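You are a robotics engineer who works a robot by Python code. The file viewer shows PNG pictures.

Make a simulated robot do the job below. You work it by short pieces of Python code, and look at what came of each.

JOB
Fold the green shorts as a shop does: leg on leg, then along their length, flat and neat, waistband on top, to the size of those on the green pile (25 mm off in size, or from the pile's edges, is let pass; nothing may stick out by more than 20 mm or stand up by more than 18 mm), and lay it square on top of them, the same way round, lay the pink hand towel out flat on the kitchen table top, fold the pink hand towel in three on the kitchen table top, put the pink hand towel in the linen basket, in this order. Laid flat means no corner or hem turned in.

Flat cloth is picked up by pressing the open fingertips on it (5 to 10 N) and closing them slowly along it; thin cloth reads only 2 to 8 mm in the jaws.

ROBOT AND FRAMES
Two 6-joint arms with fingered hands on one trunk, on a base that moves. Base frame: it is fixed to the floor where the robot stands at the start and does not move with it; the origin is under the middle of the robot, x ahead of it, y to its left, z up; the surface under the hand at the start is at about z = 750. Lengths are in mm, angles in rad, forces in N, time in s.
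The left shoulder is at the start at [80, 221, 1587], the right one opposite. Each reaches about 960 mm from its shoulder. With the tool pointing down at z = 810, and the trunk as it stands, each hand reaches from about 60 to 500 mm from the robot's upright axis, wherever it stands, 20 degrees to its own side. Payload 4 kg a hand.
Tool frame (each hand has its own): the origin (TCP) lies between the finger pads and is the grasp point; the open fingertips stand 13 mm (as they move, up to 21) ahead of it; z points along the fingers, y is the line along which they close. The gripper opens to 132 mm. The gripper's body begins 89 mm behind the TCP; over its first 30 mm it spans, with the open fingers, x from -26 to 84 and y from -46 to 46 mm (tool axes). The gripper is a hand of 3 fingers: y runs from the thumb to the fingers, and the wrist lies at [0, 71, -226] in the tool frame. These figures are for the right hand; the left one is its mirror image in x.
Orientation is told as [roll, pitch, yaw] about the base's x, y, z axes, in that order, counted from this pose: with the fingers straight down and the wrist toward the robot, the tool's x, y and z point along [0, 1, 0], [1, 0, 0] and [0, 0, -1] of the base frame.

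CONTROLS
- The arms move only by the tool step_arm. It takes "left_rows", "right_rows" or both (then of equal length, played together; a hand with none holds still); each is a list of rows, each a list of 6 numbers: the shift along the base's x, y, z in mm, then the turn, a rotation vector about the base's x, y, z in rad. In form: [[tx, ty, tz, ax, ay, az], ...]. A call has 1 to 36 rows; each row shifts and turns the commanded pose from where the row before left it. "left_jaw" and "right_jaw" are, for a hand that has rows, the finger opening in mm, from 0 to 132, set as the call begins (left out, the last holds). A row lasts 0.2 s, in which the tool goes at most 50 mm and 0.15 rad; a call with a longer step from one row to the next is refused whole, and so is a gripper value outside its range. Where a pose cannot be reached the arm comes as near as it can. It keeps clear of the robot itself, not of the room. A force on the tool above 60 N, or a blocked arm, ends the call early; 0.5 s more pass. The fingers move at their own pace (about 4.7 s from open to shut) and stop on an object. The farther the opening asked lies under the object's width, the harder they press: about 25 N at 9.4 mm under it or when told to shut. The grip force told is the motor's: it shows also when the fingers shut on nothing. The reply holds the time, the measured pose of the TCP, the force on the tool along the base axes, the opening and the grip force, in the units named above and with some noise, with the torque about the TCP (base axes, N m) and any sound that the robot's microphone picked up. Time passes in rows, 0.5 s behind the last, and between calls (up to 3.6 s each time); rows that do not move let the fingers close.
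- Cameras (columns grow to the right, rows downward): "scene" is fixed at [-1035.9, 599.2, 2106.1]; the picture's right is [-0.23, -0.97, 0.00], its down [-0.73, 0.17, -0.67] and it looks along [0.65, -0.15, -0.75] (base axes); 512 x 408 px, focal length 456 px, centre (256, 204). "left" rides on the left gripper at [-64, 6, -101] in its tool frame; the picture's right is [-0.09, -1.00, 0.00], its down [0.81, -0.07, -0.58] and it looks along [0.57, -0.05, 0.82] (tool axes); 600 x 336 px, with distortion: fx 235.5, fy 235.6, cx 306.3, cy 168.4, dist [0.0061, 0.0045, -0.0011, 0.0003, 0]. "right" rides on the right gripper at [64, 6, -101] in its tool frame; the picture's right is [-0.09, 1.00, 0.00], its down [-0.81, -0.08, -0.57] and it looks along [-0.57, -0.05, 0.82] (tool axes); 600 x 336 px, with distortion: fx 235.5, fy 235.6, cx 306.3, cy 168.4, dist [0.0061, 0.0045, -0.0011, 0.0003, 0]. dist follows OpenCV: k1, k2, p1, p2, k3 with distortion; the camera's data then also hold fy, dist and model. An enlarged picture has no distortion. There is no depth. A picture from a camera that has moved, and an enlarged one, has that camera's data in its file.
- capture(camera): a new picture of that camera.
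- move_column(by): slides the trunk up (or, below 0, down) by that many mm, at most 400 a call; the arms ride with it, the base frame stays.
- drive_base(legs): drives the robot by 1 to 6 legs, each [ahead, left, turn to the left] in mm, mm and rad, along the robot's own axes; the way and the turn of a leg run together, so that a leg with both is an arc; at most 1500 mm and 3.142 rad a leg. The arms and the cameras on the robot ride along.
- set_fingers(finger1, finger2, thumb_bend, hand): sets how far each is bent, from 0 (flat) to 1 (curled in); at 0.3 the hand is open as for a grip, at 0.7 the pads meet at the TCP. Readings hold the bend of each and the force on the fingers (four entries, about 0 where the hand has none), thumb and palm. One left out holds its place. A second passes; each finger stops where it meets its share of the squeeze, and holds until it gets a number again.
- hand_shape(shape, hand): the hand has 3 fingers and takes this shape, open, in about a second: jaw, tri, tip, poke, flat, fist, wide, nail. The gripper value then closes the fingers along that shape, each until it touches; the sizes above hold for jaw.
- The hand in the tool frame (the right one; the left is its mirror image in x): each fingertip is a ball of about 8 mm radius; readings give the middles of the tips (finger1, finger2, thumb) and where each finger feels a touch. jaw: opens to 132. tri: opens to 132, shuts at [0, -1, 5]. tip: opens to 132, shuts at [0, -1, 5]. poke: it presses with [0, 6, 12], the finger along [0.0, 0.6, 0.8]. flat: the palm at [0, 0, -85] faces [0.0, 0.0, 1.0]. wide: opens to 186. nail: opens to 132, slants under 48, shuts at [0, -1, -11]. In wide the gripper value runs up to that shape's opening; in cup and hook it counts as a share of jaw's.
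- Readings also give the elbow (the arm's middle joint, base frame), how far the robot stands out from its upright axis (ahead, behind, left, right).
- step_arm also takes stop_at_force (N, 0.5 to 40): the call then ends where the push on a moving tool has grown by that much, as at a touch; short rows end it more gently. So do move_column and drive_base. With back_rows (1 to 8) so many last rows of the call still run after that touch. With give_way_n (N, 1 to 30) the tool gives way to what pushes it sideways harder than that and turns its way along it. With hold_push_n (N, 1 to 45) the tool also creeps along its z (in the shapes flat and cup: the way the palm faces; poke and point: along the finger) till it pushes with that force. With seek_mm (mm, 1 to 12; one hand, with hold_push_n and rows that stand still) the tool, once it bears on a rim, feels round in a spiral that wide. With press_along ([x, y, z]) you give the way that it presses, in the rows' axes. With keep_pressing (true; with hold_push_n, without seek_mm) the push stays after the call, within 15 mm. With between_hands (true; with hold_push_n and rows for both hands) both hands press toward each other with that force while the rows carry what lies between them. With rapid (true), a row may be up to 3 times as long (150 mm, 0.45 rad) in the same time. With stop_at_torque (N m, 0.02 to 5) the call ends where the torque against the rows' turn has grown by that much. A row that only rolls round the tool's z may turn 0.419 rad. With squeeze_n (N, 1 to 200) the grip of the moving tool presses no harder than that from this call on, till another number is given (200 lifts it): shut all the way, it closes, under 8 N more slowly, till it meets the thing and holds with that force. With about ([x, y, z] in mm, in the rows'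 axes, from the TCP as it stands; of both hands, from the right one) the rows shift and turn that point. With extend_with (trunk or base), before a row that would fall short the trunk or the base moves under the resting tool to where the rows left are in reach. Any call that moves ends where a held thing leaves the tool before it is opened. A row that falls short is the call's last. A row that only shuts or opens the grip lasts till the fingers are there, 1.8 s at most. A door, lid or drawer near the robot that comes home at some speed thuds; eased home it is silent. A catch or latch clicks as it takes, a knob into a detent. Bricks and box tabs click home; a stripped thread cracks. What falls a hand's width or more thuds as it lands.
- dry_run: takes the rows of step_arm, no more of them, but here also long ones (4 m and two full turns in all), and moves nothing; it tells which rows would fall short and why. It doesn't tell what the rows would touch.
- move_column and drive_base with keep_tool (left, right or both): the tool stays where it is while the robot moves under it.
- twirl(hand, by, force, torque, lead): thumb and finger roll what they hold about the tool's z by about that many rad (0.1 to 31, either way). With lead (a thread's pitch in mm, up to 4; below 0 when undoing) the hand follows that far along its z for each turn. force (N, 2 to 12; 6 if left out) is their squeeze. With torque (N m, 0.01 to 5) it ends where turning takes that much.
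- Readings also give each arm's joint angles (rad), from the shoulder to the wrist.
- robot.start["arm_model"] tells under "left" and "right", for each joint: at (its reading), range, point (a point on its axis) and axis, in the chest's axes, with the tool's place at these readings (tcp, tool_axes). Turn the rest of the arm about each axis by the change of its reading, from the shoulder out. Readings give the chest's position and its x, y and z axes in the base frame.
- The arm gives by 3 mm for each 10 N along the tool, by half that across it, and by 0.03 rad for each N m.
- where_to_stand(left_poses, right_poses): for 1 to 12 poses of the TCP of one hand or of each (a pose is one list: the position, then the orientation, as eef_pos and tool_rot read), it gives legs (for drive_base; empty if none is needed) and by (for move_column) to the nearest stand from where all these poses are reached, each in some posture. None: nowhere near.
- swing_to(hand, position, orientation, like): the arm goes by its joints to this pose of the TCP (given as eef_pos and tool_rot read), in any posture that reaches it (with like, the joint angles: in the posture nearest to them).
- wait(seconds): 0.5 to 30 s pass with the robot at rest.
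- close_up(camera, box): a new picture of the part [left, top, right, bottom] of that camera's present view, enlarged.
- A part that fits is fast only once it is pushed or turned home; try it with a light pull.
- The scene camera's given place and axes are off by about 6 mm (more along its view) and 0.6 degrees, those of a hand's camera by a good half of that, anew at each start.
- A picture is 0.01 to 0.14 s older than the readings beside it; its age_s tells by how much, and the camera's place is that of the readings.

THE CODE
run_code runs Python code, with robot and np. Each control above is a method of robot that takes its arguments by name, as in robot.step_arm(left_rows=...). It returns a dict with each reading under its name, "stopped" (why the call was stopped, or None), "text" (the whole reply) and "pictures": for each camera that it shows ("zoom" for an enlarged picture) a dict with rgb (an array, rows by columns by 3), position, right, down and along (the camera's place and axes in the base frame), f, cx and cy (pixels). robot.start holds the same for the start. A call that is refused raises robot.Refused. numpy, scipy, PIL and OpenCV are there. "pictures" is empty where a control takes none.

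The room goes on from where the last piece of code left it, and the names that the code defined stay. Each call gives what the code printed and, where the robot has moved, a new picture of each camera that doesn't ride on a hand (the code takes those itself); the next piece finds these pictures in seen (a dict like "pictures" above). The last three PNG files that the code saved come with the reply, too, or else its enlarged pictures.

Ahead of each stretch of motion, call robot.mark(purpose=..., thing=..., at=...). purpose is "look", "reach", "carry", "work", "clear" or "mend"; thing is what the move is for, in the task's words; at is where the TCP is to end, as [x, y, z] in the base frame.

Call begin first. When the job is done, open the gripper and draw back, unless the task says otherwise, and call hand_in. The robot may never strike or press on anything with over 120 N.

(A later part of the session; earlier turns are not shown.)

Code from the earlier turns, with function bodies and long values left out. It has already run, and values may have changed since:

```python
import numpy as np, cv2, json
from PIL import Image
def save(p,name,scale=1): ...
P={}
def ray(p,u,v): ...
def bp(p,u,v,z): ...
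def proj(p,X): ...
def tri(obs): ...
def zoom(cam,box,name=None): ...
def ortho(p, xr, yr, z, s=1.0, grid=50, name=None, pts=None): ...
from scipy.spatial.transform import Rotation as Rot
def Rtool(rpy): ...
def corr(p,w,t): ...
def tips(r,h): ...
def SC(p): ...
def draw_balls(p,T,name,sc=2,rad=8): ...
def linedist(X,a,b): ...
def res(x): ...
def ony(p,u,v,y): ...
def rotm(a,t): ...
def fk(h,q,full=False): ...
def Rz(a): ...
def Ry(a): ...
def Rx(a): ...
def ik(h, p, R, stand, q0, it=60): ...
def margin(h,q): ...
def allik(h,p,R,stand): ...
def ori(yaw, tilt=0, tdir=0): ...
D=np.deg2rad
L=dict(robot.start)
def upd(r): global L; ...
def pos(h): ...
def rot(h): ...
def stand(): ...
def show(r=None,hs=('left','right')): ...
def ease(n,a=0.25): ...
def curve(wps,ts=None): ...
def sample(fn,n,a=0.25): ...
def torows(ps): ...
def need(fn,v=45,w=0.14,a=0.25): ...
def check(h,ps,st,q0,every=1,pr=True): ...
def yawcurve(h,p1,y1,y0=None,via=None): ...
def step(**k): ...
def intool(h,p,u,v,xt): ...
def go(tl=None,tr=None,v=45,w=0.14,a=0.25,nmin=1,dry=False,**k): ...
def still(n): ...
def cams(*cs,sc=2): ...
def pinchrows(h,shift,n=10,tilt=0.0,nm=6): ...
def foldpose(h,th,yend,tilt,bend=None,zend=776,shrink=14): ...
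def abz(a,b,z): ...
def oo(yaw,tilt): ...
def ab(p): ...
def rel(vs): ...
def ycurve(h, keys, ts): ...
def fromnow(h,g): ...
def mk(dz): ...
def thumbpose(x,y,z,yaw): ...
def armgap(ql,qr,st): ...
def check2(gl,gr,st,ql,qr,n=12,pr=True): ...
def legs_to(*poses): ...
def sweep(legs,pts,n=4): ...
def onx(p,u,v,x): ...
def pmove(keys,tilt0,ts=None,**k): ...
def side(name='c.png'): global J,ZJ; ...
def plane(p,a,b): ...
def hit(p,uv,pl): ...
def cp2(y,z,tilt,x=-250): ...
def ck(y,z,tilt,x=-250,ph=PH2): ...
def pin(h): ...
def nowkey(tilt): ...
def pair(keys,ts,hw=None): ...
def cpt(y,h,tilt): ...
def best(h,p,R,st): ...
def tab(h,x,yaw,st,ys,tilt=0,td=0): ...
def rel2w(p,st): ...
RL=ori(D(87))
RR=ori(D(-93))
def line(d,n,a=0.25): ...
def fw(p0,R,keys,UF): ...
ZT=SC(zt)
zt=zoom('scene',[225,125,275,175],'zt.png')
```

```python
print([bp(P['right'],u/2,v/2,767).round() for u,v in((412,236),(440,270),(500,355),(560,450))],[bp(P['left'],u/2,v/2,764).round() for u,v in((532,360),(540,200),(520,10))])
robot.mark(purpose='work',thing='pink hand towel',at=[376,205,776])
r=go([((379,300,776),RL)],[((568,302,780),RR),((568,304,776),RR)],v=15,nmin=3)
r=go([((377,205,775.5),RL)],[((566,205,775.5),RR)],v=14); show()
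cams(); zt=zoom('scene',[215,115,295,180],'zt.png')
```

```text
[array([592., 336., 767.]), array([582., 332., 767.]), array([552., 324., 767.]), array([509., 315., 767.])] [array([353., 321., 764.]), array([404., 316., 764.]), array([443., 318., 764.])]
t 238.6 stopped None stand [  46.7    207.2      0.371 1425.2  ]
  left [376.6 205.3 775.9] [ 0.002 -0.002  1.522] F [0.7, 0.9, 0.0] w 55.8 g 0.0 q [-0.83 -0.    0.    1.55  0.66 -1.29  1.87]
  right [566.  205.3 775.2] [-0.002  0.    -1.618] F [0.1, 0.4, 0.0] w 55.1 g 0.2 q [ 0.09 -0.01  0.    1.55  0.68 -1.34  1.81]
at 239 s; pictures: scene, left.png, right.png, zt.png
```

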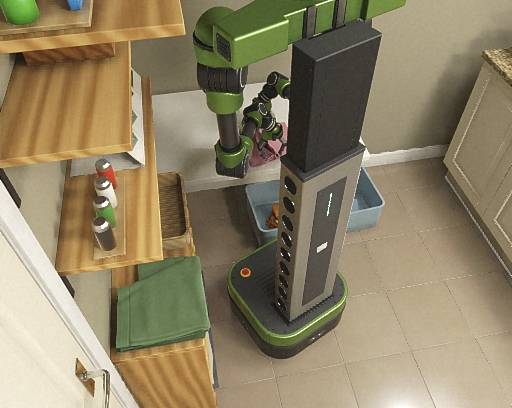

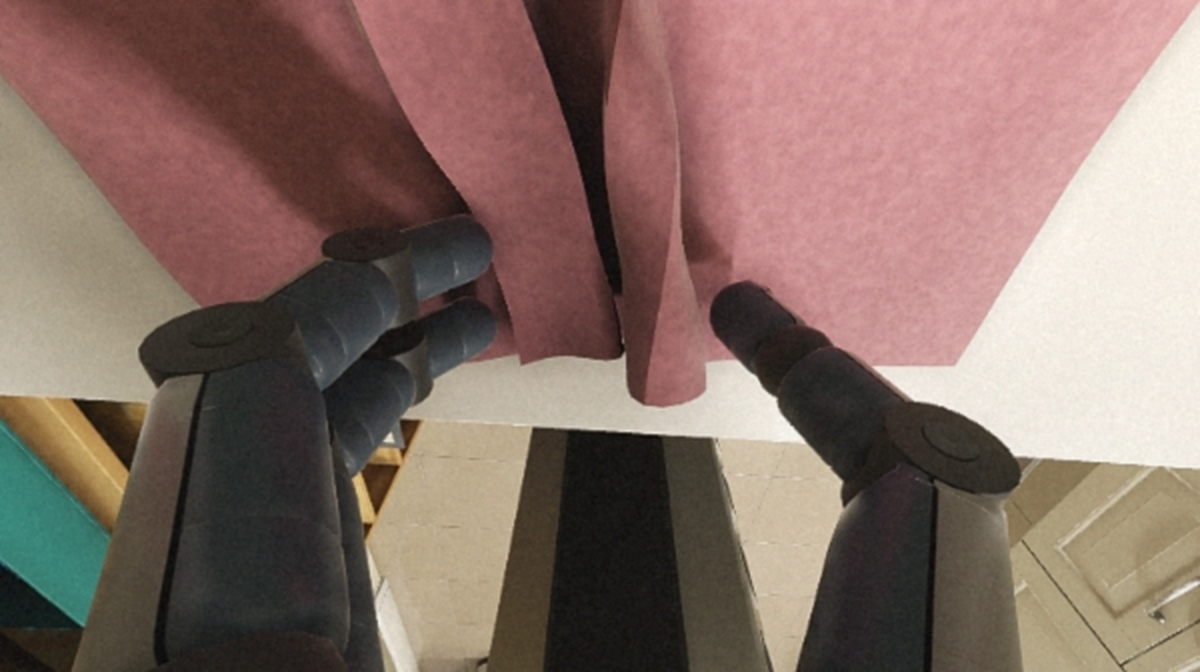

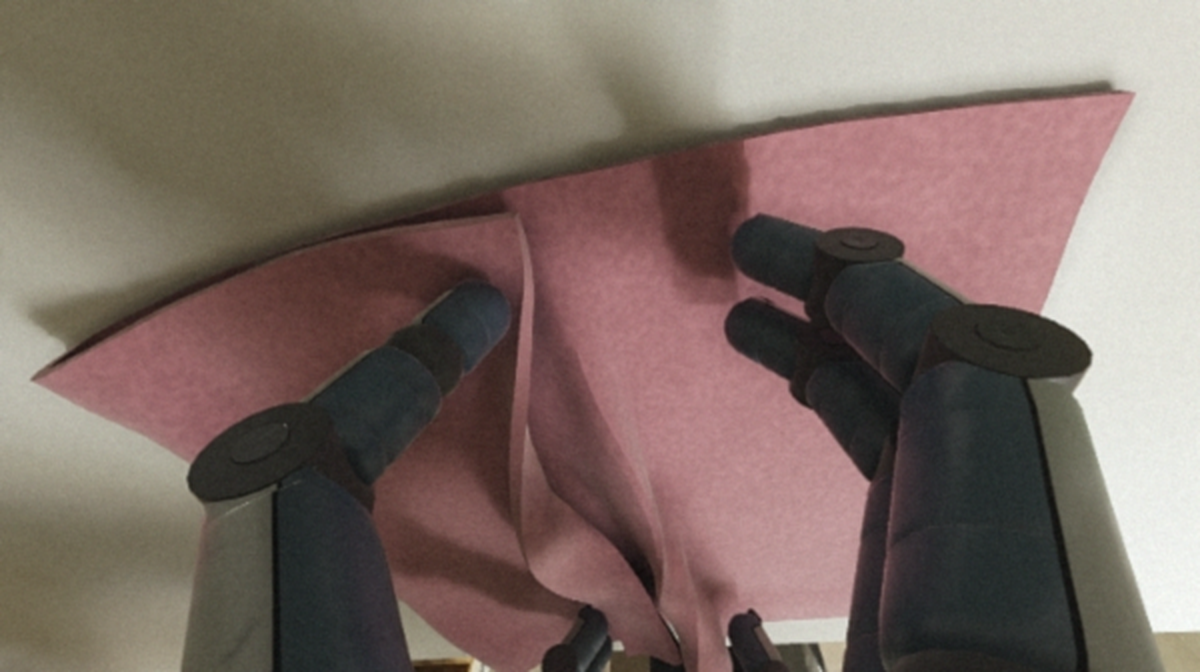

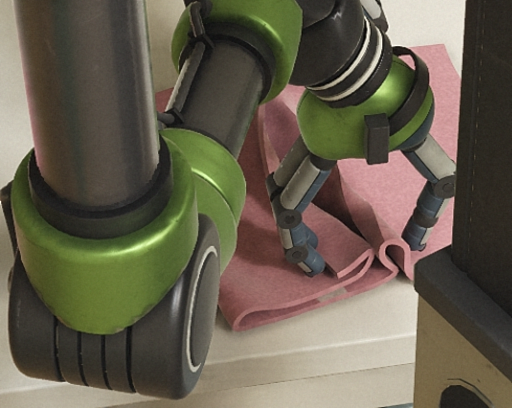

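```python
print(np.round(tips(L,'left')),np.round(tips(L,'right')))
za=zoom('scene',[252,145,286,172],'za.png'); ZA=SC(za)
zb=zoom('right',[230,230,410,336],'zb.png')
zc=zoom('left',[190,70,390,220],'zc.png')
print('fold far',bp(P['right'],33/2,378/2,759).round(),'end far',bp(P['right'],515/2,215/2,763).round(),'FR',bp(P['right'],1135/2,93/2,756).round(),'NR',bp(P['left'],955/2,365/2,756).round())
```

```text
[[390. 240. 771.]
 [366. 242. 771.]
 [375. 169. 772.]] [[576. 168. 771.]
 [552. 170. 769.]
 [567. 242. 771.]]
fold far [558. 393. 759.] end far [591. 227. 763.] FR [596.  83. 756.] NR [351.  93. 756.]
at 239 s; pictures: za.png, zb.png, zc.png
```

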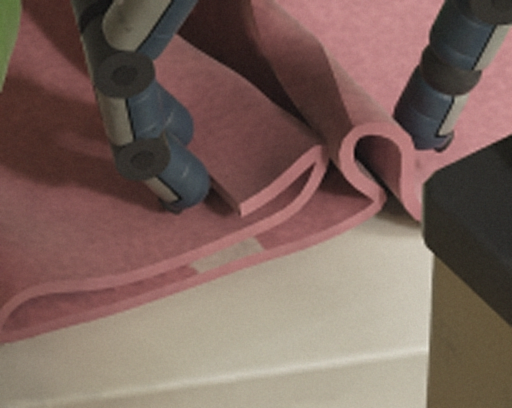

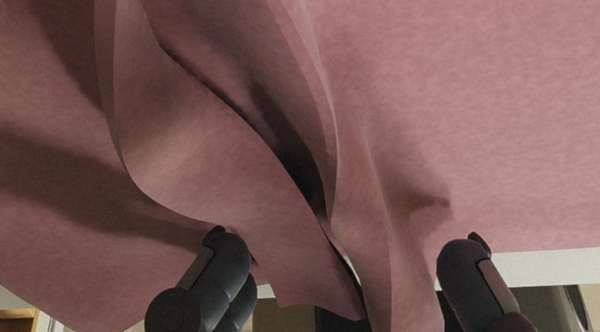

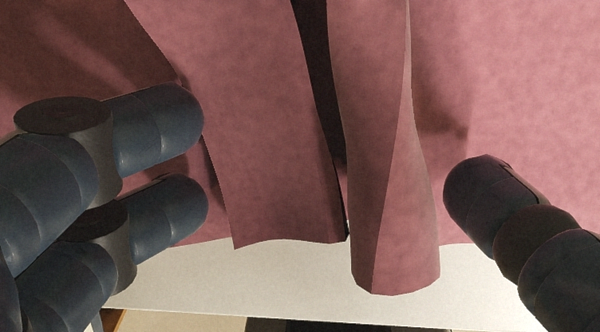

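```python
def dens(pl,n=30):
    pl=np.array(pl,float); return np.vstack([a+np.linspace(0,1,n)[:,None]*(b-a) for a,b in zip(pl[:-1],pl[1:])])
def match(pa,pts,pb,pl):
    Dn=dens(pl)
    for u,v in pts:
        res=[tri([(pa,u,v),(pb,a,b)]) for a,b in Dn]
        def dist(i):
            X=res[i][0]; o,d=ray(pa,u,v); return np.linalg.norm(np.cross(X-o,d))
        e=[dist(i) for i in range(len(res))]; i=int(np.argmin(e)); print((u*2,v*2),res[i][0].round(),round(e[i],1),Dn[i].round())
match(P['left'],[(260,181),(250,140),(230,97),(210,67),(192,35),(176,0)],zb,[(95,0),(100,100),(125,170),(160,205),(215,225),(250,260),(283,307)])
print('corner',tri([(P['left'],260,181),(ZA,241,210)]),'crease',tri([(P['left'],311,176),(ZA,322,150)]),'ruck top',tri([(P['left'],330,202),(ZA,378,125)]))
print('fold near',bp(ZA,2,325,760).round(),'stripe',bp(ZA,195,268,756).round(),bp(ZA,262,248,756).round())
for u,v in((515,215),(528,290),(522,400),(516,480),(528,565)):
    print((u,v),[bp(P['right'],u/2,v/2,z).round().tolist() for z in(765,775,785)])
```

```text
(520, 362) [351. 232. 763.] 0.0 [268. 286.]
(500, 280) [382. 235. 767.] 0.0 [248. 258.]
(460, 194) [404. 242. 767.] 0.0 [213. 224.]
(420, 134) [417. 248. 770.] 0.0 [185. 214.]
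(384, 70) [429. 251. 773.] 0.1 [164. 206.]
(352, 0) [439. 276. 725.] 0.0 [97. 45.]
corner (array([355.31601567, 229.39885011, 768.69221173]), [1.9, 1.9]) crease (array([366.14779114, 201.56685031, 775.92855036]), [0.6, 0.6]) ruck top (array([358.87063037, 189.48194354, 788.44465083]), [2.8, 2.8])
fold near [334. 302. 760.] stripe [348. 243. 756.] [351. 222. 756.]
(515, 215) [[592.0, 226.0, 765.0], [595.0, 224.0, 775.0], [599.0, 221.0, 785.0]]
(528, 290) [[571.0, 228.0, 765.0], [577.0, 225.0, 775.0], [582.0, 222.0, 785.0]]
(522, 400) [[532.0, 240.0, 765.0], [541.0, 236.0, 775.0], [550.0, 232.0, 785.0]]
(516, 480) [[494.0, 252.0, 765.0], [506.0, 247.0, 775.0], [519.0, 242.0, 785.0]]
(528, 565) [[437.0, 262.0, 765.0], [454.0, 256.0, 775.0], [472.0, 250.0, 785.0]]
at 239 s; pictures: none, as the robot has not moved
```

```python
robot.mark(purpose='mend',thing='pink hand towel',at=[375,272,773])
# the fingers (36 mm to the left of the TCP) go from (378,241) to (385,306), the hand turns with the cloth
n=12; e=np.array(ease(n,0.3)); f0=pos('left')[:2]+36*np.array([np.cos(D(87)),np.sin(D(87))])
pts=[np.r_[f0+np.array([7,66])*s-36*np.array([np.cos(D(87-12*s)),np.sin(D(87-12*s))]),0] for s in e]
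rows=still(3)+[list(map(float,np.r_[b-a,0,0,-D(12)*ds])) for a,b,ds in zip(pts[:-1],pts[1:],np.diff(e))]
r=step(left_rows=rows,hold_push_n=4); show()
cams(); zt=zoom('scene',[215,115,295,180],'zt.png')
```

```text
t 242.0 stopped None stand [  46.7    207.2      0.371 1425.2  ]
  left [377.4 271.5 770.4] [ 0.    -0.005  1.314] F [0.3, -2.1, 3.4] w 56.1 g 0.1 q [-0.65 -0.03  0.    1.56  0.69 -1.52  1.56]
  right [565.8 205.2 775.3] [-0.002  0.    -1.618] F [-0.1, 0.5, 0.4] w 55.1 g 0.1 q [ 0.09 -0.01  0.    1.55  0.68 -1.34  1.81]
at 242 s; pictures: scene, left.png, right.png, zt.png
```

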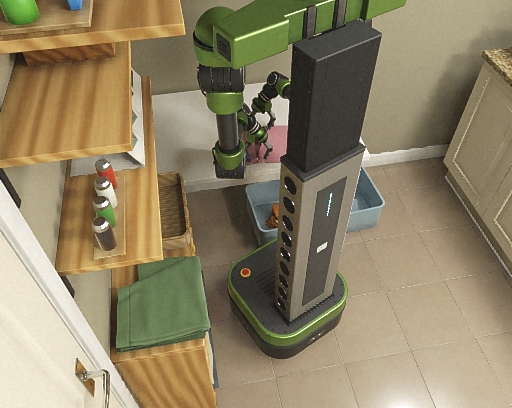

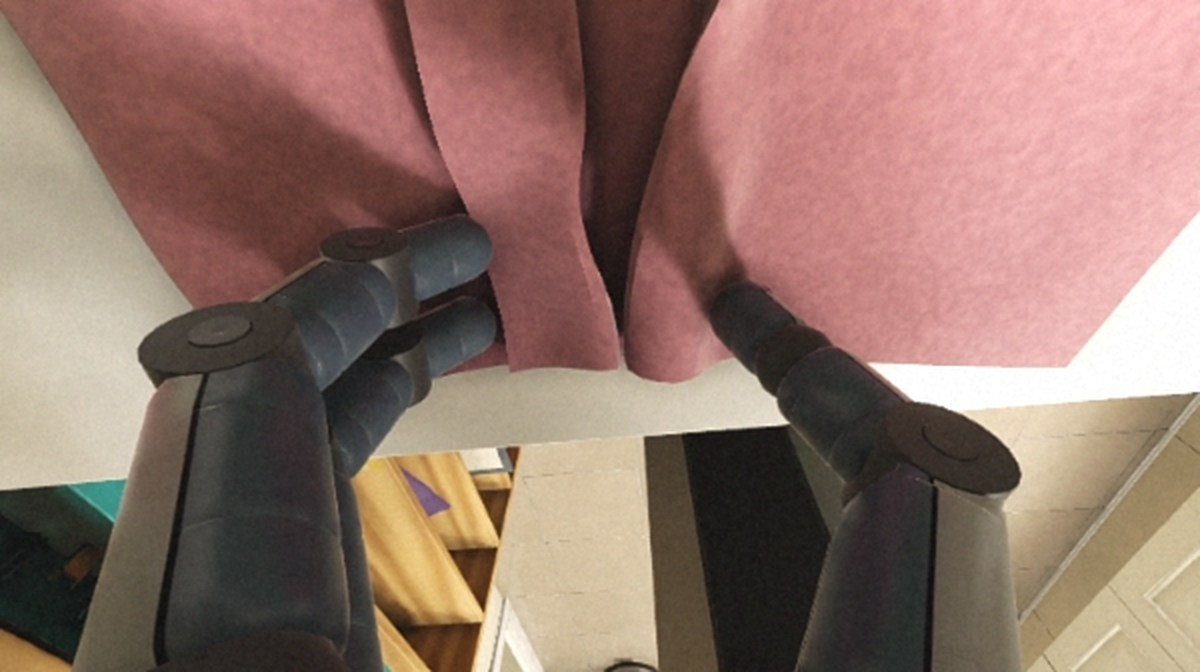

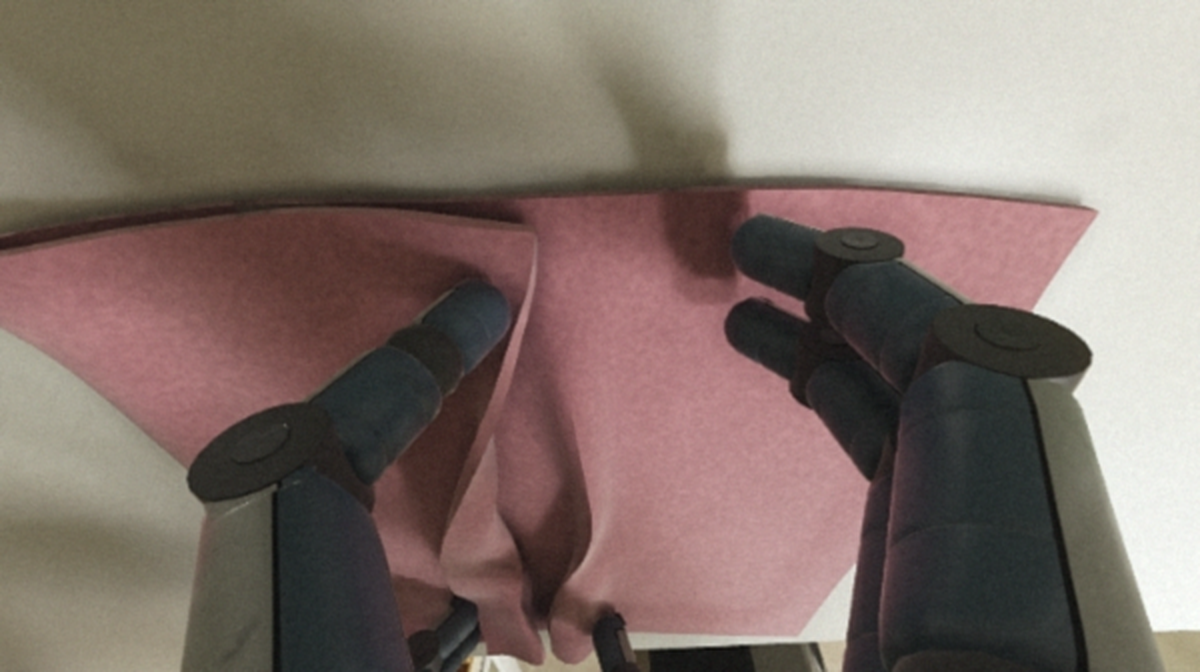

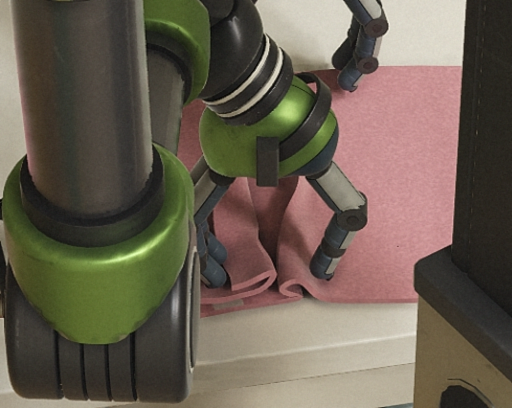

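```python
def spreadrows(h,shift,n,nm,tilt=0.0,pre=0):
    R=rot(h); y=R[:,1].copy(); y[2]=0; y/=np.linalg.norm(y); axis=np.cross(y,[0,0,1.]); rows=[]
    for i in range(n):
        t=y*shift/nm if pre<=i<pre+nm else np.zeros(3)
        rows.append(list(map(float,np.r_[t,axis*tilt if i==0 else np.zeros(3)])))
    return rows
r=step(left_rows=spreadrows('left',0,4,1,tilt=0.045),hold_push_n=6); show(); print(np.round(tips(L,'left')))
r=step(left_rows=spreadrows('left',-24,10,9,tilt=-0.015),left_jaw=104,hold_push_n=6); show(); print(np.round(tips(L,'left')))
cams(); zt=zoom('scene',[215,115,295,180],'zt.png')
```

```text
t 243.1 stopped None stand [  46.7    207.2      0.371 1425.2  ]
  left [377.2 271.8 768.9] [ 0.    -0.042  1.314] F [-0.3, -0.2, 4.0] w 56.4 g 0.0 q [-0.68 -0.03  0.    1.56  0.66 -1.51  1.58]
  right [565.7 205.2 775.4] [-0.002  0.    -1.618] F [0.2, 0.4, 0.4] w 55.1 g 0.0 q [ 0.09 -0.01  0.    1.55  0.68 -1.34  1.81]
[[398. 304. 766.]
 [375. 311. 766.]
 [368. 236. 764.]]
t 245.7 stopped None stand [  46.7    207.2      0.371 1425.2  ]
  left [370.6 249.2 768.3] [ 0.    -0.033  1.312] F [1.6, 1.5, 5.3] w 70.7 g 1.3 q [-0.74 -0.02  0.    1.55  0.66 -1.47  1.63]
  right [565.7 205.4 775.3] [-0.002  0.    -1.618] F [0.0, 0.2, 0.4] w 55.1 g 0.0 q [ 0.09 -0.01  0.    1.55  0.68 -1.34  1.81]
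[[394. 292. 764.]
 [370. 296. 764.]
 [359. 207. 763.]]
at 246 s; pictures: scene, left.png, right.png, zt.png
```

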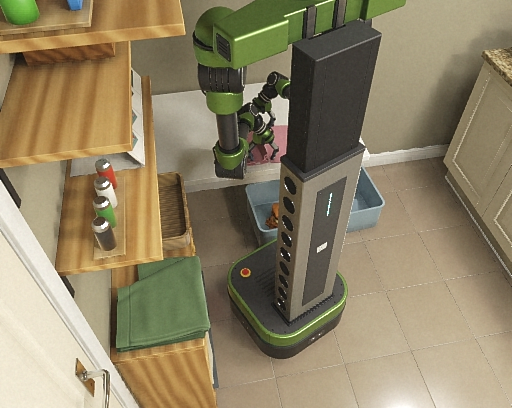

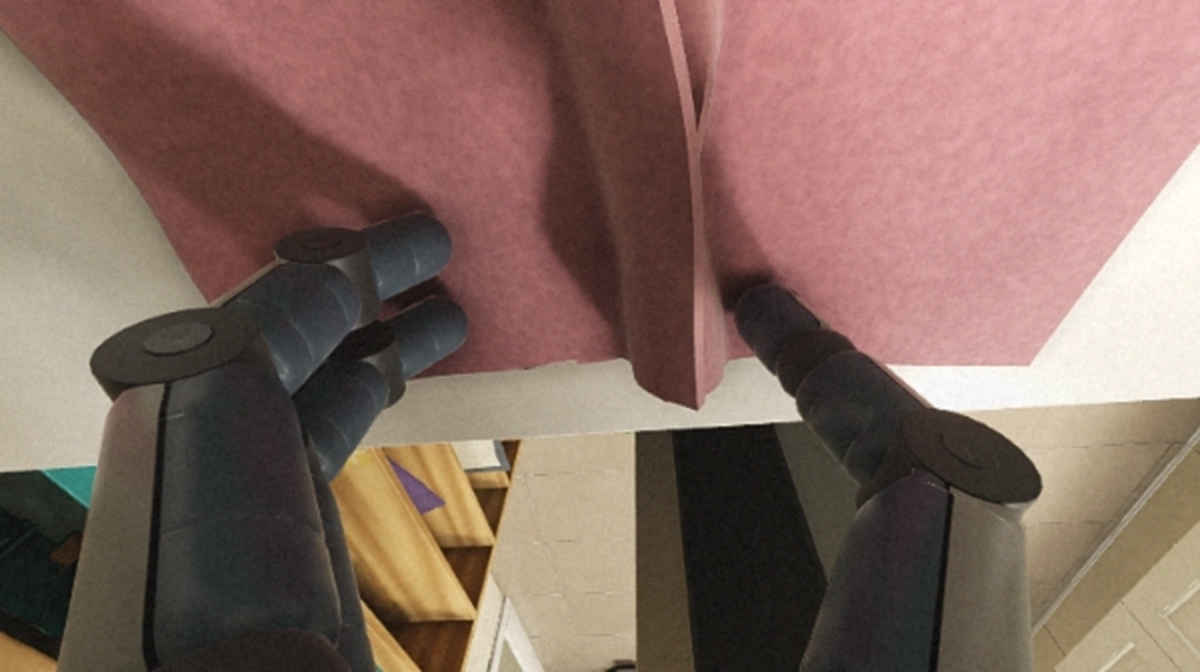

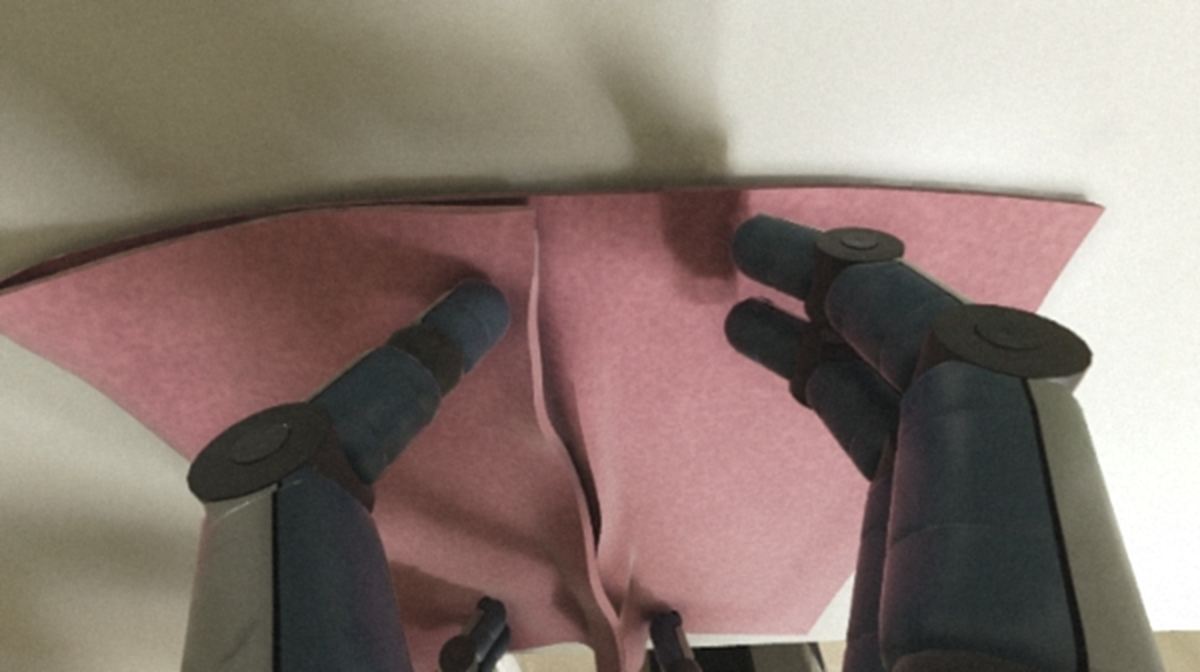

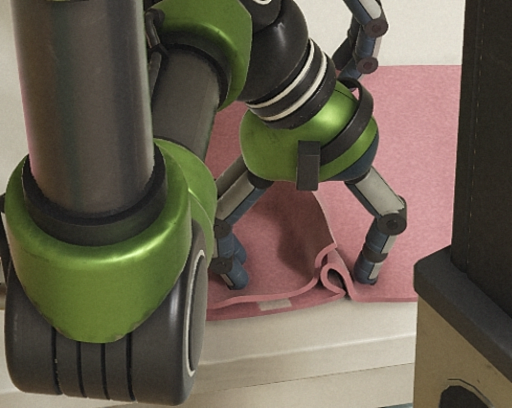

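```python
ZT=SC(zt)
print('NR',tri([(P['left'],1030/2,365/2),(P['right'],807/2,634/2)]),'FR',bp(P['right'],1104/2,207/2,756).round(),'end far',bp(P['right'],535/2,208/2,761).round(),'fold far',bp(P['right'],0,292/2,762).round())
print('stripe',bp(ZT,258,304,756).round(),bp(ZT,290,300,756).round())
print('fold near',bp(P['left'],205/2,300/2,762).round(),bp(P['left'],0,30/2,762).round())
za=zoom('scene',[245,145,279,172],'za.png'); ZA=SC(za)
I1=ortho(P['right'],(280,660),(30,450),757,2); I2=ortho(P['left'],(280,660),(30,450),757,2)
I=Image.new('RGB',(I1.width*2,I1.height)); I.paste(I1,(0,0)); I.paste(I2,(I1.width,0)); I.save('o.png')
```

```text
NR (array([326.9767073 , 129.76154769, 754.20101402]), [0.9, 0.9]) FR [569.  78. 756.] end far [591. 222. 761.] fold far [588. 371. 762.]
stripe [353. 284. 756.] [352. 262. 756.]
fold near [388. 358. 762.] [449. 357. 762.]
at 246 s; pictures: za.png, o.png
```

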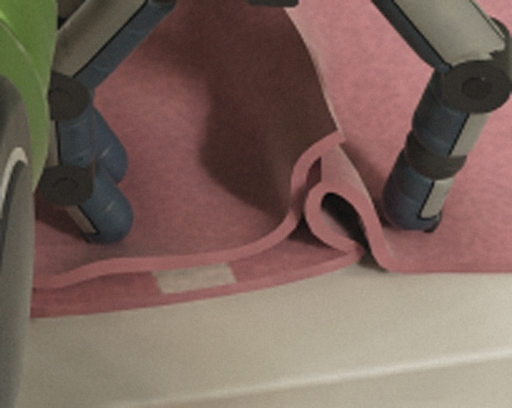

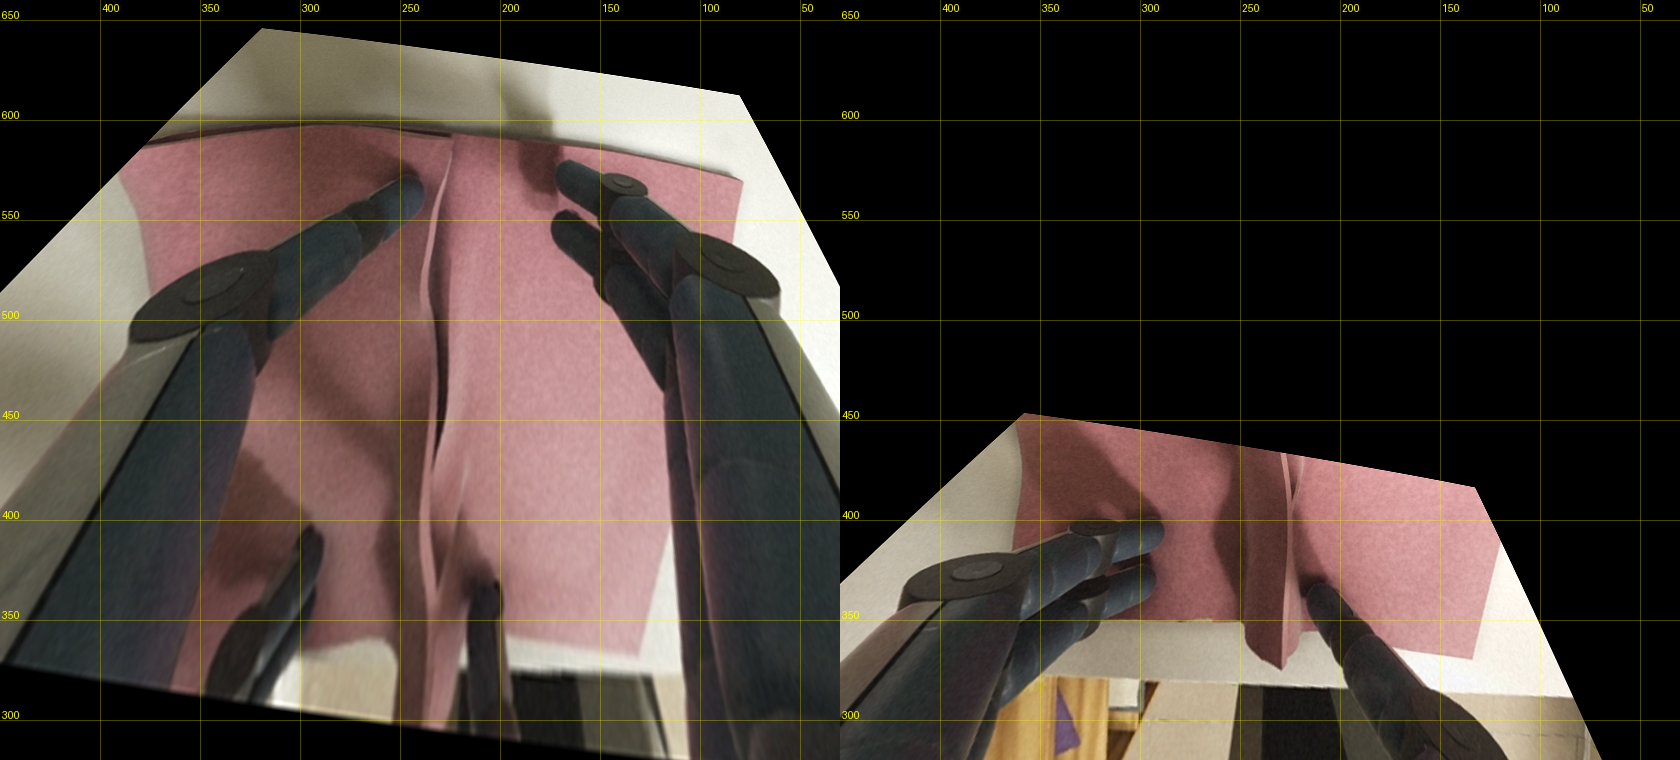

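```python
T=np.array(tips(L,'left')); c=T[:2].mean(0)
RL0=rot('left'); y=RL0[:,1].copy(); y[2]=0; y/=np.linalg.norm(y); ax=np.cross(y,[0,0,1.])
p_l=pos('left').copy()
def gl(s):
    Q=Rot.from_rotvec(-ax*D(22)*min(1,s*1.5)).as_matrix(); return c+Q@(p_l-c),Q@RL0
gr=curve([(pos('right'),rot('right')),(np.array([540,185,800.]),ori(D(-95))),(np.array([400,155,797.]),ori(D(-101))),(np.array([378,154,775.]),ori(D(-102)))])
ql,qr,w=check2(gl,gr,stand(),L['left_joint angles'],L['right_joint angles'],n=6)
print(gl(1)[0].round(),gl(1)[1][:,2].round(2))
```

```text
0.0 L 0 [-0.73 -0.02  1.54  0.67 -1.47  1.62] [  69.  430. 1050.] [387. 310. 996.] R 0 [ 0.09 -0.    1.54  0.67 -1.34  1.81] [ 236.   40. 1050.] gap 198
0.17 L 0 [-0.67 -0.02  1.54  0.77 -1.5   1.56] [  68.  432. 1050.] [392. 332. 993.] R 0 [ 0.12 -0.09  1.7   0.66 -1.39  1.86] [ 205.   31. 1048.] gap 185
0.33 L 0 [-0.61 -0.02  1.52  0.86 -1.54  1.51] [  69.  434. 1050.] [398. 353. 988.] R 0 [ 0.13 -0.18  1.79  0.66 -1.38  1.87] [ 173.   22. 1049.] gap 162
0.5 L 0 [-0.56 -0.02  1.49  0.95 -1.58  1.45] [  72.  435. 1050.] [403. 373. 982.] R 0 [ 0.13 -0.28  1.88  0.66 -1.35  1.89] [ 134.   13. 1054.] gap 137
0.67 L 0 [-0.5  -0.01  1.46  1.04 -1.62  1.4 ] [  76.  436. 1051.] [409. 393. 973.] R 0 [ 0.11 -0.39  1.96  0.65 -1.3   1.9 ] [  96.    2. 1064.] gap 116
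0.83 L 0 [-0.5  -0.01  1.46  1.04 -1.62  1.4 ] [  76.  436. 1051.] [409. 393. 973.] R 0 [ 0.08 -0.49  2.01  0.65 -1.24  1.92] [  65.  -11. 1076.] gap 104
1.0 L 0 [-0.5  -0.01  1.46  1.04 -1.62  1.4 ] [  76.  436. 1051.] [409. 393. 973.] R 0 [ 0.04 -0.55  1.98  0.66 -1.13  1.91] [  47.  -23. 1084.] gap 101
[372. 254. 785.] [-0.09 -0.33 -0.94]
at 246 s; pictures: none, as the robot has not moved
```

```python
gl=curve([(pos('left'),rot('left')),(np.array([372,251,808.]),ori(D(77))),(np.array([388,312,808.]),ori(D(87))),(np.array([390,322,778.]),ori(D(89)))])
gr=curve([(pos('right'),rot('right')),(np.array([545,180,798.]),ori(D(-95))),(np.array([405,150,795.]),ori(D(-101))),(np.array([378,152,774.]),ori(D(-102)))])
ql,qr,w=check2(gl,gr,stand(),L['left_joint angles'],L['right_joint angles'],n=6)
robot.mark(purpose='mend',thing='pink hand towel',at=[378,152,767])
r=go([((371,249,786),ori(D(75)))],[((565,203,790),RR)],v=12,left_jaw=70)
gl=curve([(pos('left'),rot('left')),(np.array([372,252,810.]),ori(D(77))),(np.array([388,312,810.]),ori(D(87))),(np.array([390,322,778.]),ori(D(89)))])
gr=curve([(pos('right'),rot('right')),(np.array([530,175,800.]),ori(D(-95))),(np.array([405,150,795.]),ori(D(-101))),(np.array([378,152,774.]),ori(D(-102)))])
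r=go(gl,gr,v=28,left_jaw=32,right_jaw=32); show()
r=step(left_rows=still(6),right_rows=still(6),hold_push_n=6); show()
cams(); zt=zoom('scene',[215,115,295,180],'zt.png')
```

```text
0.0 L 0 [-0.73 -0.02  1.54  0.67 -1.47  1.62] [  69.  430. 1050.] [387. 310. 996.] R 0 [ 0.09 -0.    1.54  0.67 -1.34  1.81] [ 236.   40. 1050.] gap 198
0.17 L 0 [-0.72 -0.03  1.64  0.68 -1.53  1.68] [  65.  432. 1050.] [ 387.  315. 1024.] R 0 [ 0.14 -0.08  1.69  0.67 -1.4   1.84] [ 208.   31. 1048.] gap 189
0.33 L 0 [-0.7  -0.04  1.67  0.7  -1.54  1.7 ] [  63.  434. 1050.] [ 388.  321. 1034.] R 0 [ 0.15 -0.17  1.77  0.66 -1.39  1.85] [ 176.   24. 1049.] gap 169
0.5 L 0 [-0.64 -0.05  1.69  0.7  -1.54  1.71] [  58.  436. 1049.] [ 389.  343. 1034.] R 0 [ 0.15 -0.27  1.86  0.66 -1.36  1.86] [ 137.   15. 1054.] gap 154
0.67 L 0 [-0.57 -0.06  1.7   0.7  -1.55  1.69] [  55.  438. 1049.] [ 392.  372. 1034.] R 0 [ 0.14 -0.38  1.94  0.66 -1.32  1.87] [  98.    6. 1063.] gap 160
0.83 L 0 [-0.52 -0.07  1.69  0.7  -1.54  1.69] [  52.  439. 1049.] [ 392.  387. 1030.] R 0 [ 0.11 -0.48  2.    0.65 -1.25  1.89] [  65.   -7. 1075.] gap 167
1.0 L 0 [-0.51 -0.07  1.61  0.7  -1.48  1.65] [  53.  439. 1049.] [ 391.  393. 1004.] R 0 [ 0.05 -0.55  1.97  0.66 -1.13  1.9 ] [  46.  -21. 1085.] gap 170
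t 249.7 stopped None stand [  46.7    207.1      0.371 1425.2  ]
  left [390.2 322.  777.9] [0.009 0.005 1.546] F [0.3, -0.1, 0.1] w 31.6 g 0.0 q [-0.5  -0.06  0.    1.61  0.7  -1.49  1.65]
  right [378.4 152.1 774. ] [-0.002 -0.002 -1.784] F [0.1, 0.6, 1.5] w 32.0 g 0.0 q [ 0.05 -0.55  0.    1.98  0.66 -1.13  1.91]
t 251.5 stopped None stand [  46.7    207.1      0.371 1425.3  ]
  left [389.9 321.8 770.4] [0.007 0.005 1.546] F [0.9, 0.3, 3.0] w 32.6 g 0.1 q [-0.51 -0.06  0.    1.59  0.7  -1.47  1.63]
  right [378.6 152.9 767.3] [-0.002 -0.003 -1.784] F [-1.2, 0.2, 4.5] w 32.0 g 0.0 q [ 0.05 -0.54  0.    1.95  0.66 -1.11  1.9 ]
at 252 s; pictures: scene, left.png, right.png, zt.png
```

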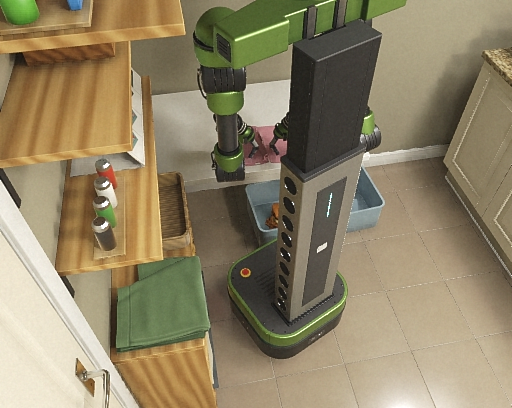

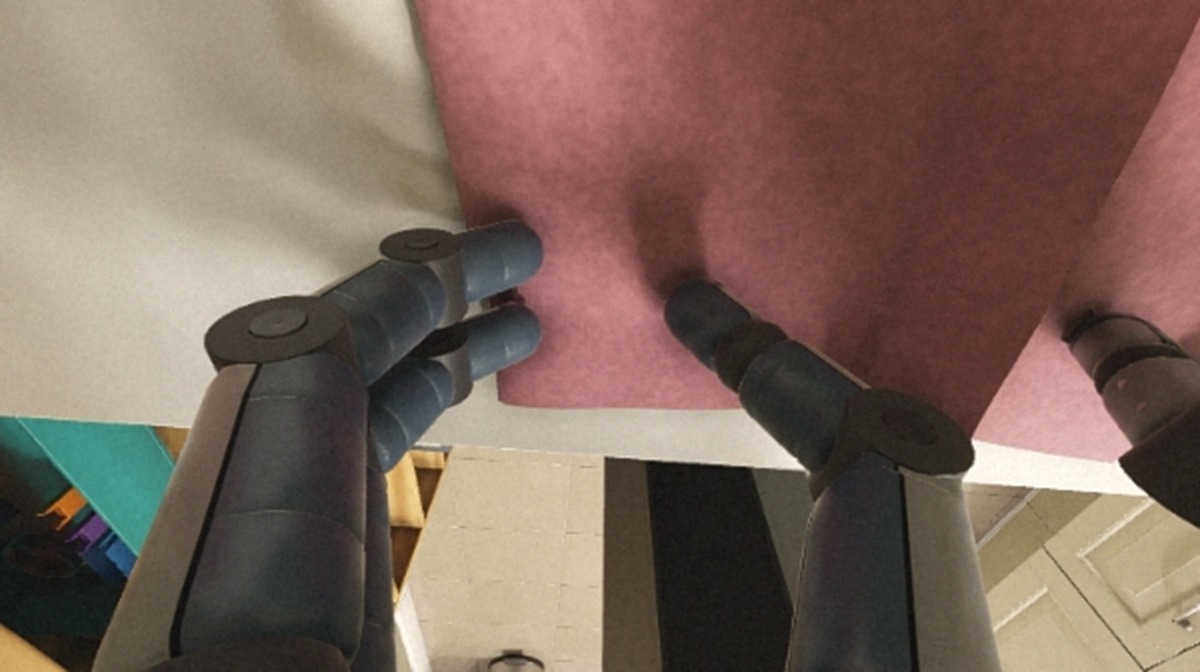

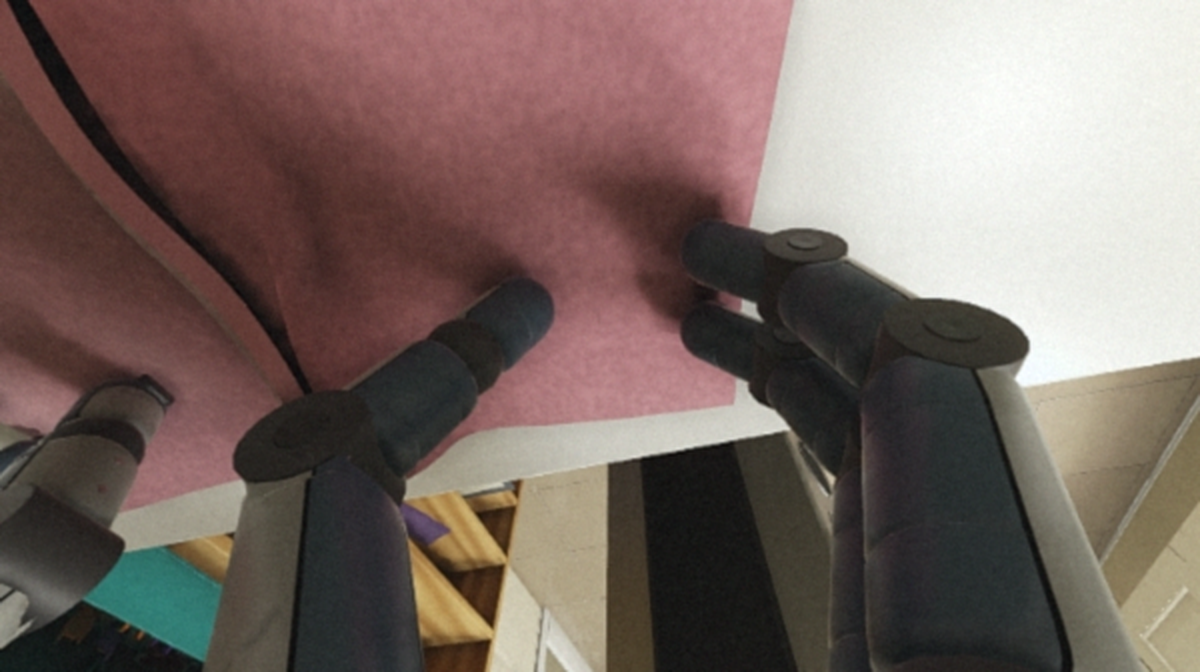

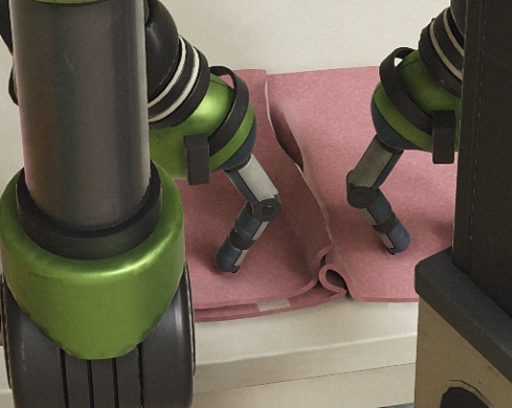

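```python
def line6(d,n,a=0.25):
    e=np.array(ease(n,a)); return [list(map(float,np.array(d)*x)) for x in np.diff(e)]
robot.mark(purpose='mend',thing='pink hand towel',at=[398,114,767])
r=step(left_rows=still(2)+line6([0,20,0,0,0,D(-4)],9),right_rows=still(2)+line6([20,-39,0,0,0,D(11)],9),hold_push_n=6); show()
cams(); zt=zoom('scene',[215,115,295,180],'zt.png')
```

```text
t 254.4 stopped None stand [  46.7    207.1      0.371 1425.3  ]
  left [389.6 339.5 769.4] [ 0.002 -0.002  1.48 ] F [-0.3, -1.5, 5.6] w 31.3 g 0.2 q [-0.45 -0.06  0.    1.58  0.7  -1.54  1.53]
  right [397.  112.6 766.6] [ 0.002  0.003 -1.587] F [-2.4, 2.0, 7.1] w 32.6 g 0.0 q [ 0.3  -0.48  0.    1.92  0.7  -1.41  1.55]
at 254 s; hardest press of base, trunk or arm so far: 47 N; pictures: scene, left.png, right.png, zt.png
```

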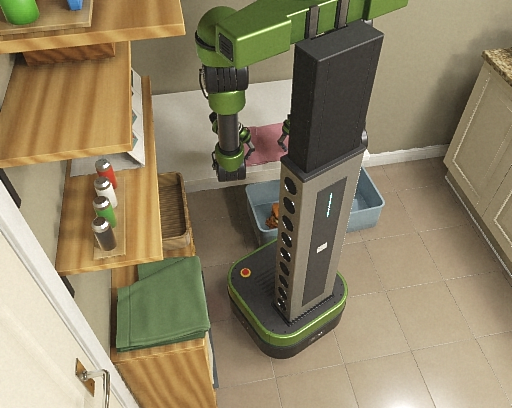

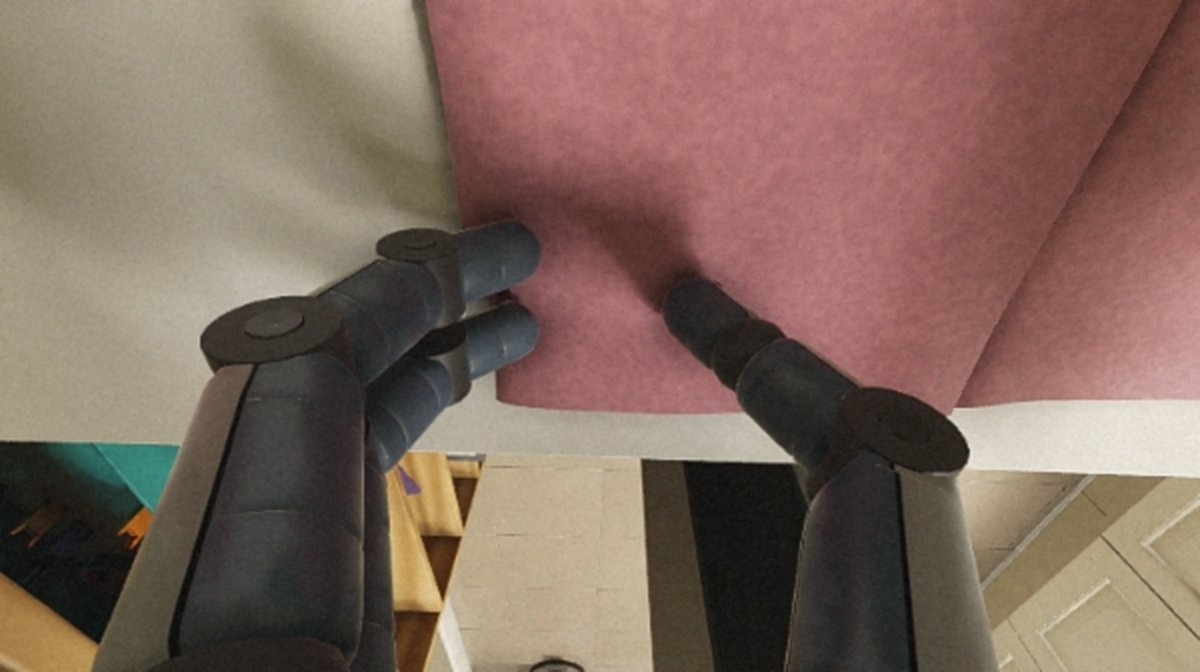

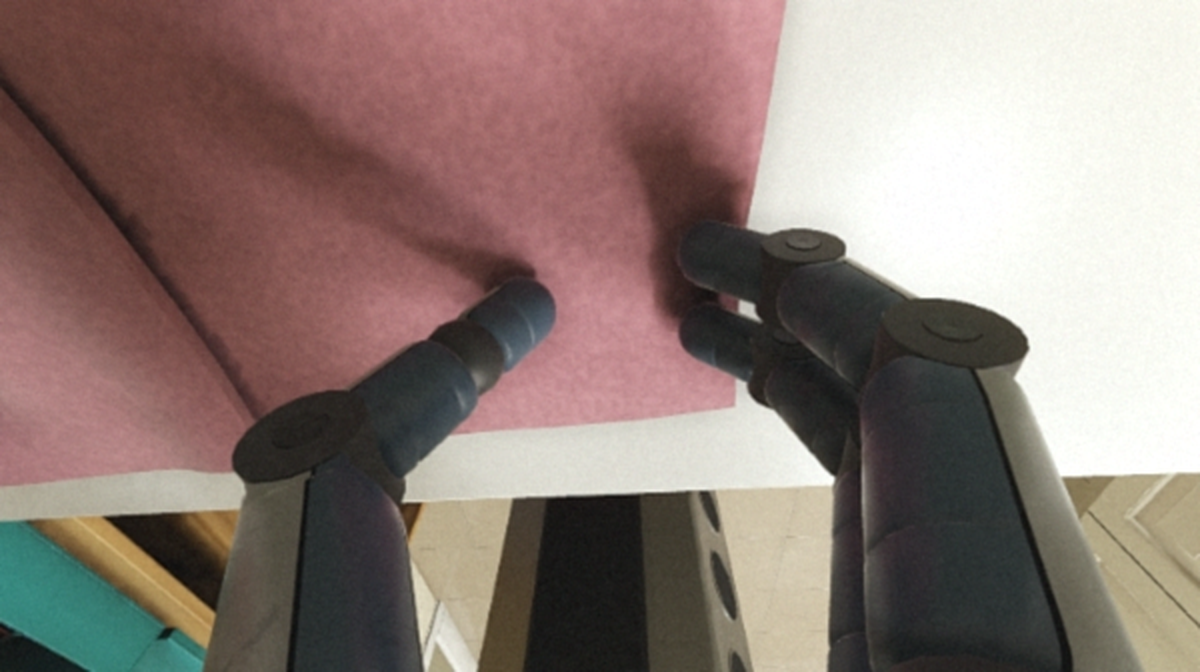

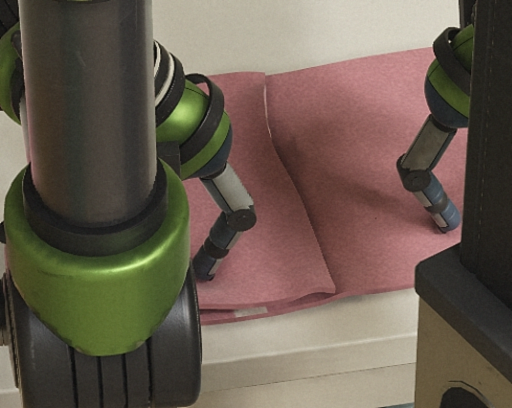

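```python
print(L['text'])
st=stand()
for h in('left','right'):
    e=np.array(L[h+'_elbow']); print(h,(Rz(-st[2])@(e-np.r_[st[:2],0])).round())
z_a=zoom('scene',[320,90,420,190],'za.png'); z_b=zoom('scene',[180,60,320,200],'zb.png')
```

```text
clock: 254.4
left_eef_pos: [389.6, 339.5, 769.4]
left_tool_rot: [0.002, -0.002, 1.48]
left_contact_force: [-0.3, -1.5, 5.6]
left_torque: [-0.05, 0.0, -0.01]
left_gripper_width: 31.3
left_gripper_force: 0.2
left_shape: jaw
left_bend: [0.6, 0.6, 0.61]
left_finger forces: [0.0, 0.0, 0.1, 0.1, 0.0, 0.0]
left_fingertips: [[-12.0, 23.6, 5.1], [11.7, 24.7, 4.6], [-0.1, -23.9, 3.9]]
left_joint angles: [-0.452, -0.056, 0.0, 1.578, 0.7, -1.541, 1.532]
left_elbow: [57.0, 440.0, 1049.0]
right_eef_pos: [397.0, 112.6, 766.6]
right_tool_rot: [0.002, 0.003, -1.587]
right_contact_force: [-2.4, 2.0, 7.1]
right_torque: [-0.25, -0.07, -0.03]
right_gripper_width: 32.6
right_gripper_force: 0.0
right_shape: jaw
right_bend: [0.61, 0.61, 0.6]
right_finger forces: [0.1, 0.0, 0.1, 0.0, 0.0, 0.0]
right_fingertips: [[11.3, 23.2, 4.8], [-11.9, 23.6, 4.8], [-0.5, -25.0, 3.4]]
right_joint angles: [0.297, -0.478, 0.0, 1.918, 0.705, -1.41, 1.553]
right_elbow: [62.0, 19.0, 1075.0]
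left joints allow a turn about the tool's z of: [0.873, -1.222]
right joints allow a turn about the tool's z of: [1.047, -1.047]
the right forearm leant on something, up to 47 N
trunk travel left (down, up): [-678.0, 162.0]
robot x, y, heading: [46.7, 207.1, 0.371]
stands out: [460.0, 290.0, 310.0, 350.0]
chest position: [46.3, 201.7, 1425.3]
chest axes: [[0.9319, 0.3628, 0.0011], [-0.3628, 0.9319, 0.0033], [0.0002, -0.0035, 1.0]]
hardest press of base, trunk or arm so far: 47 N
stops so far: 1
left [  94.  213. 1049.]
right [ -54. -181. 1075.]
at 254 s; hardest press of base, trunk or arm so far: 47 N; pictures: za.png, zb.png
```

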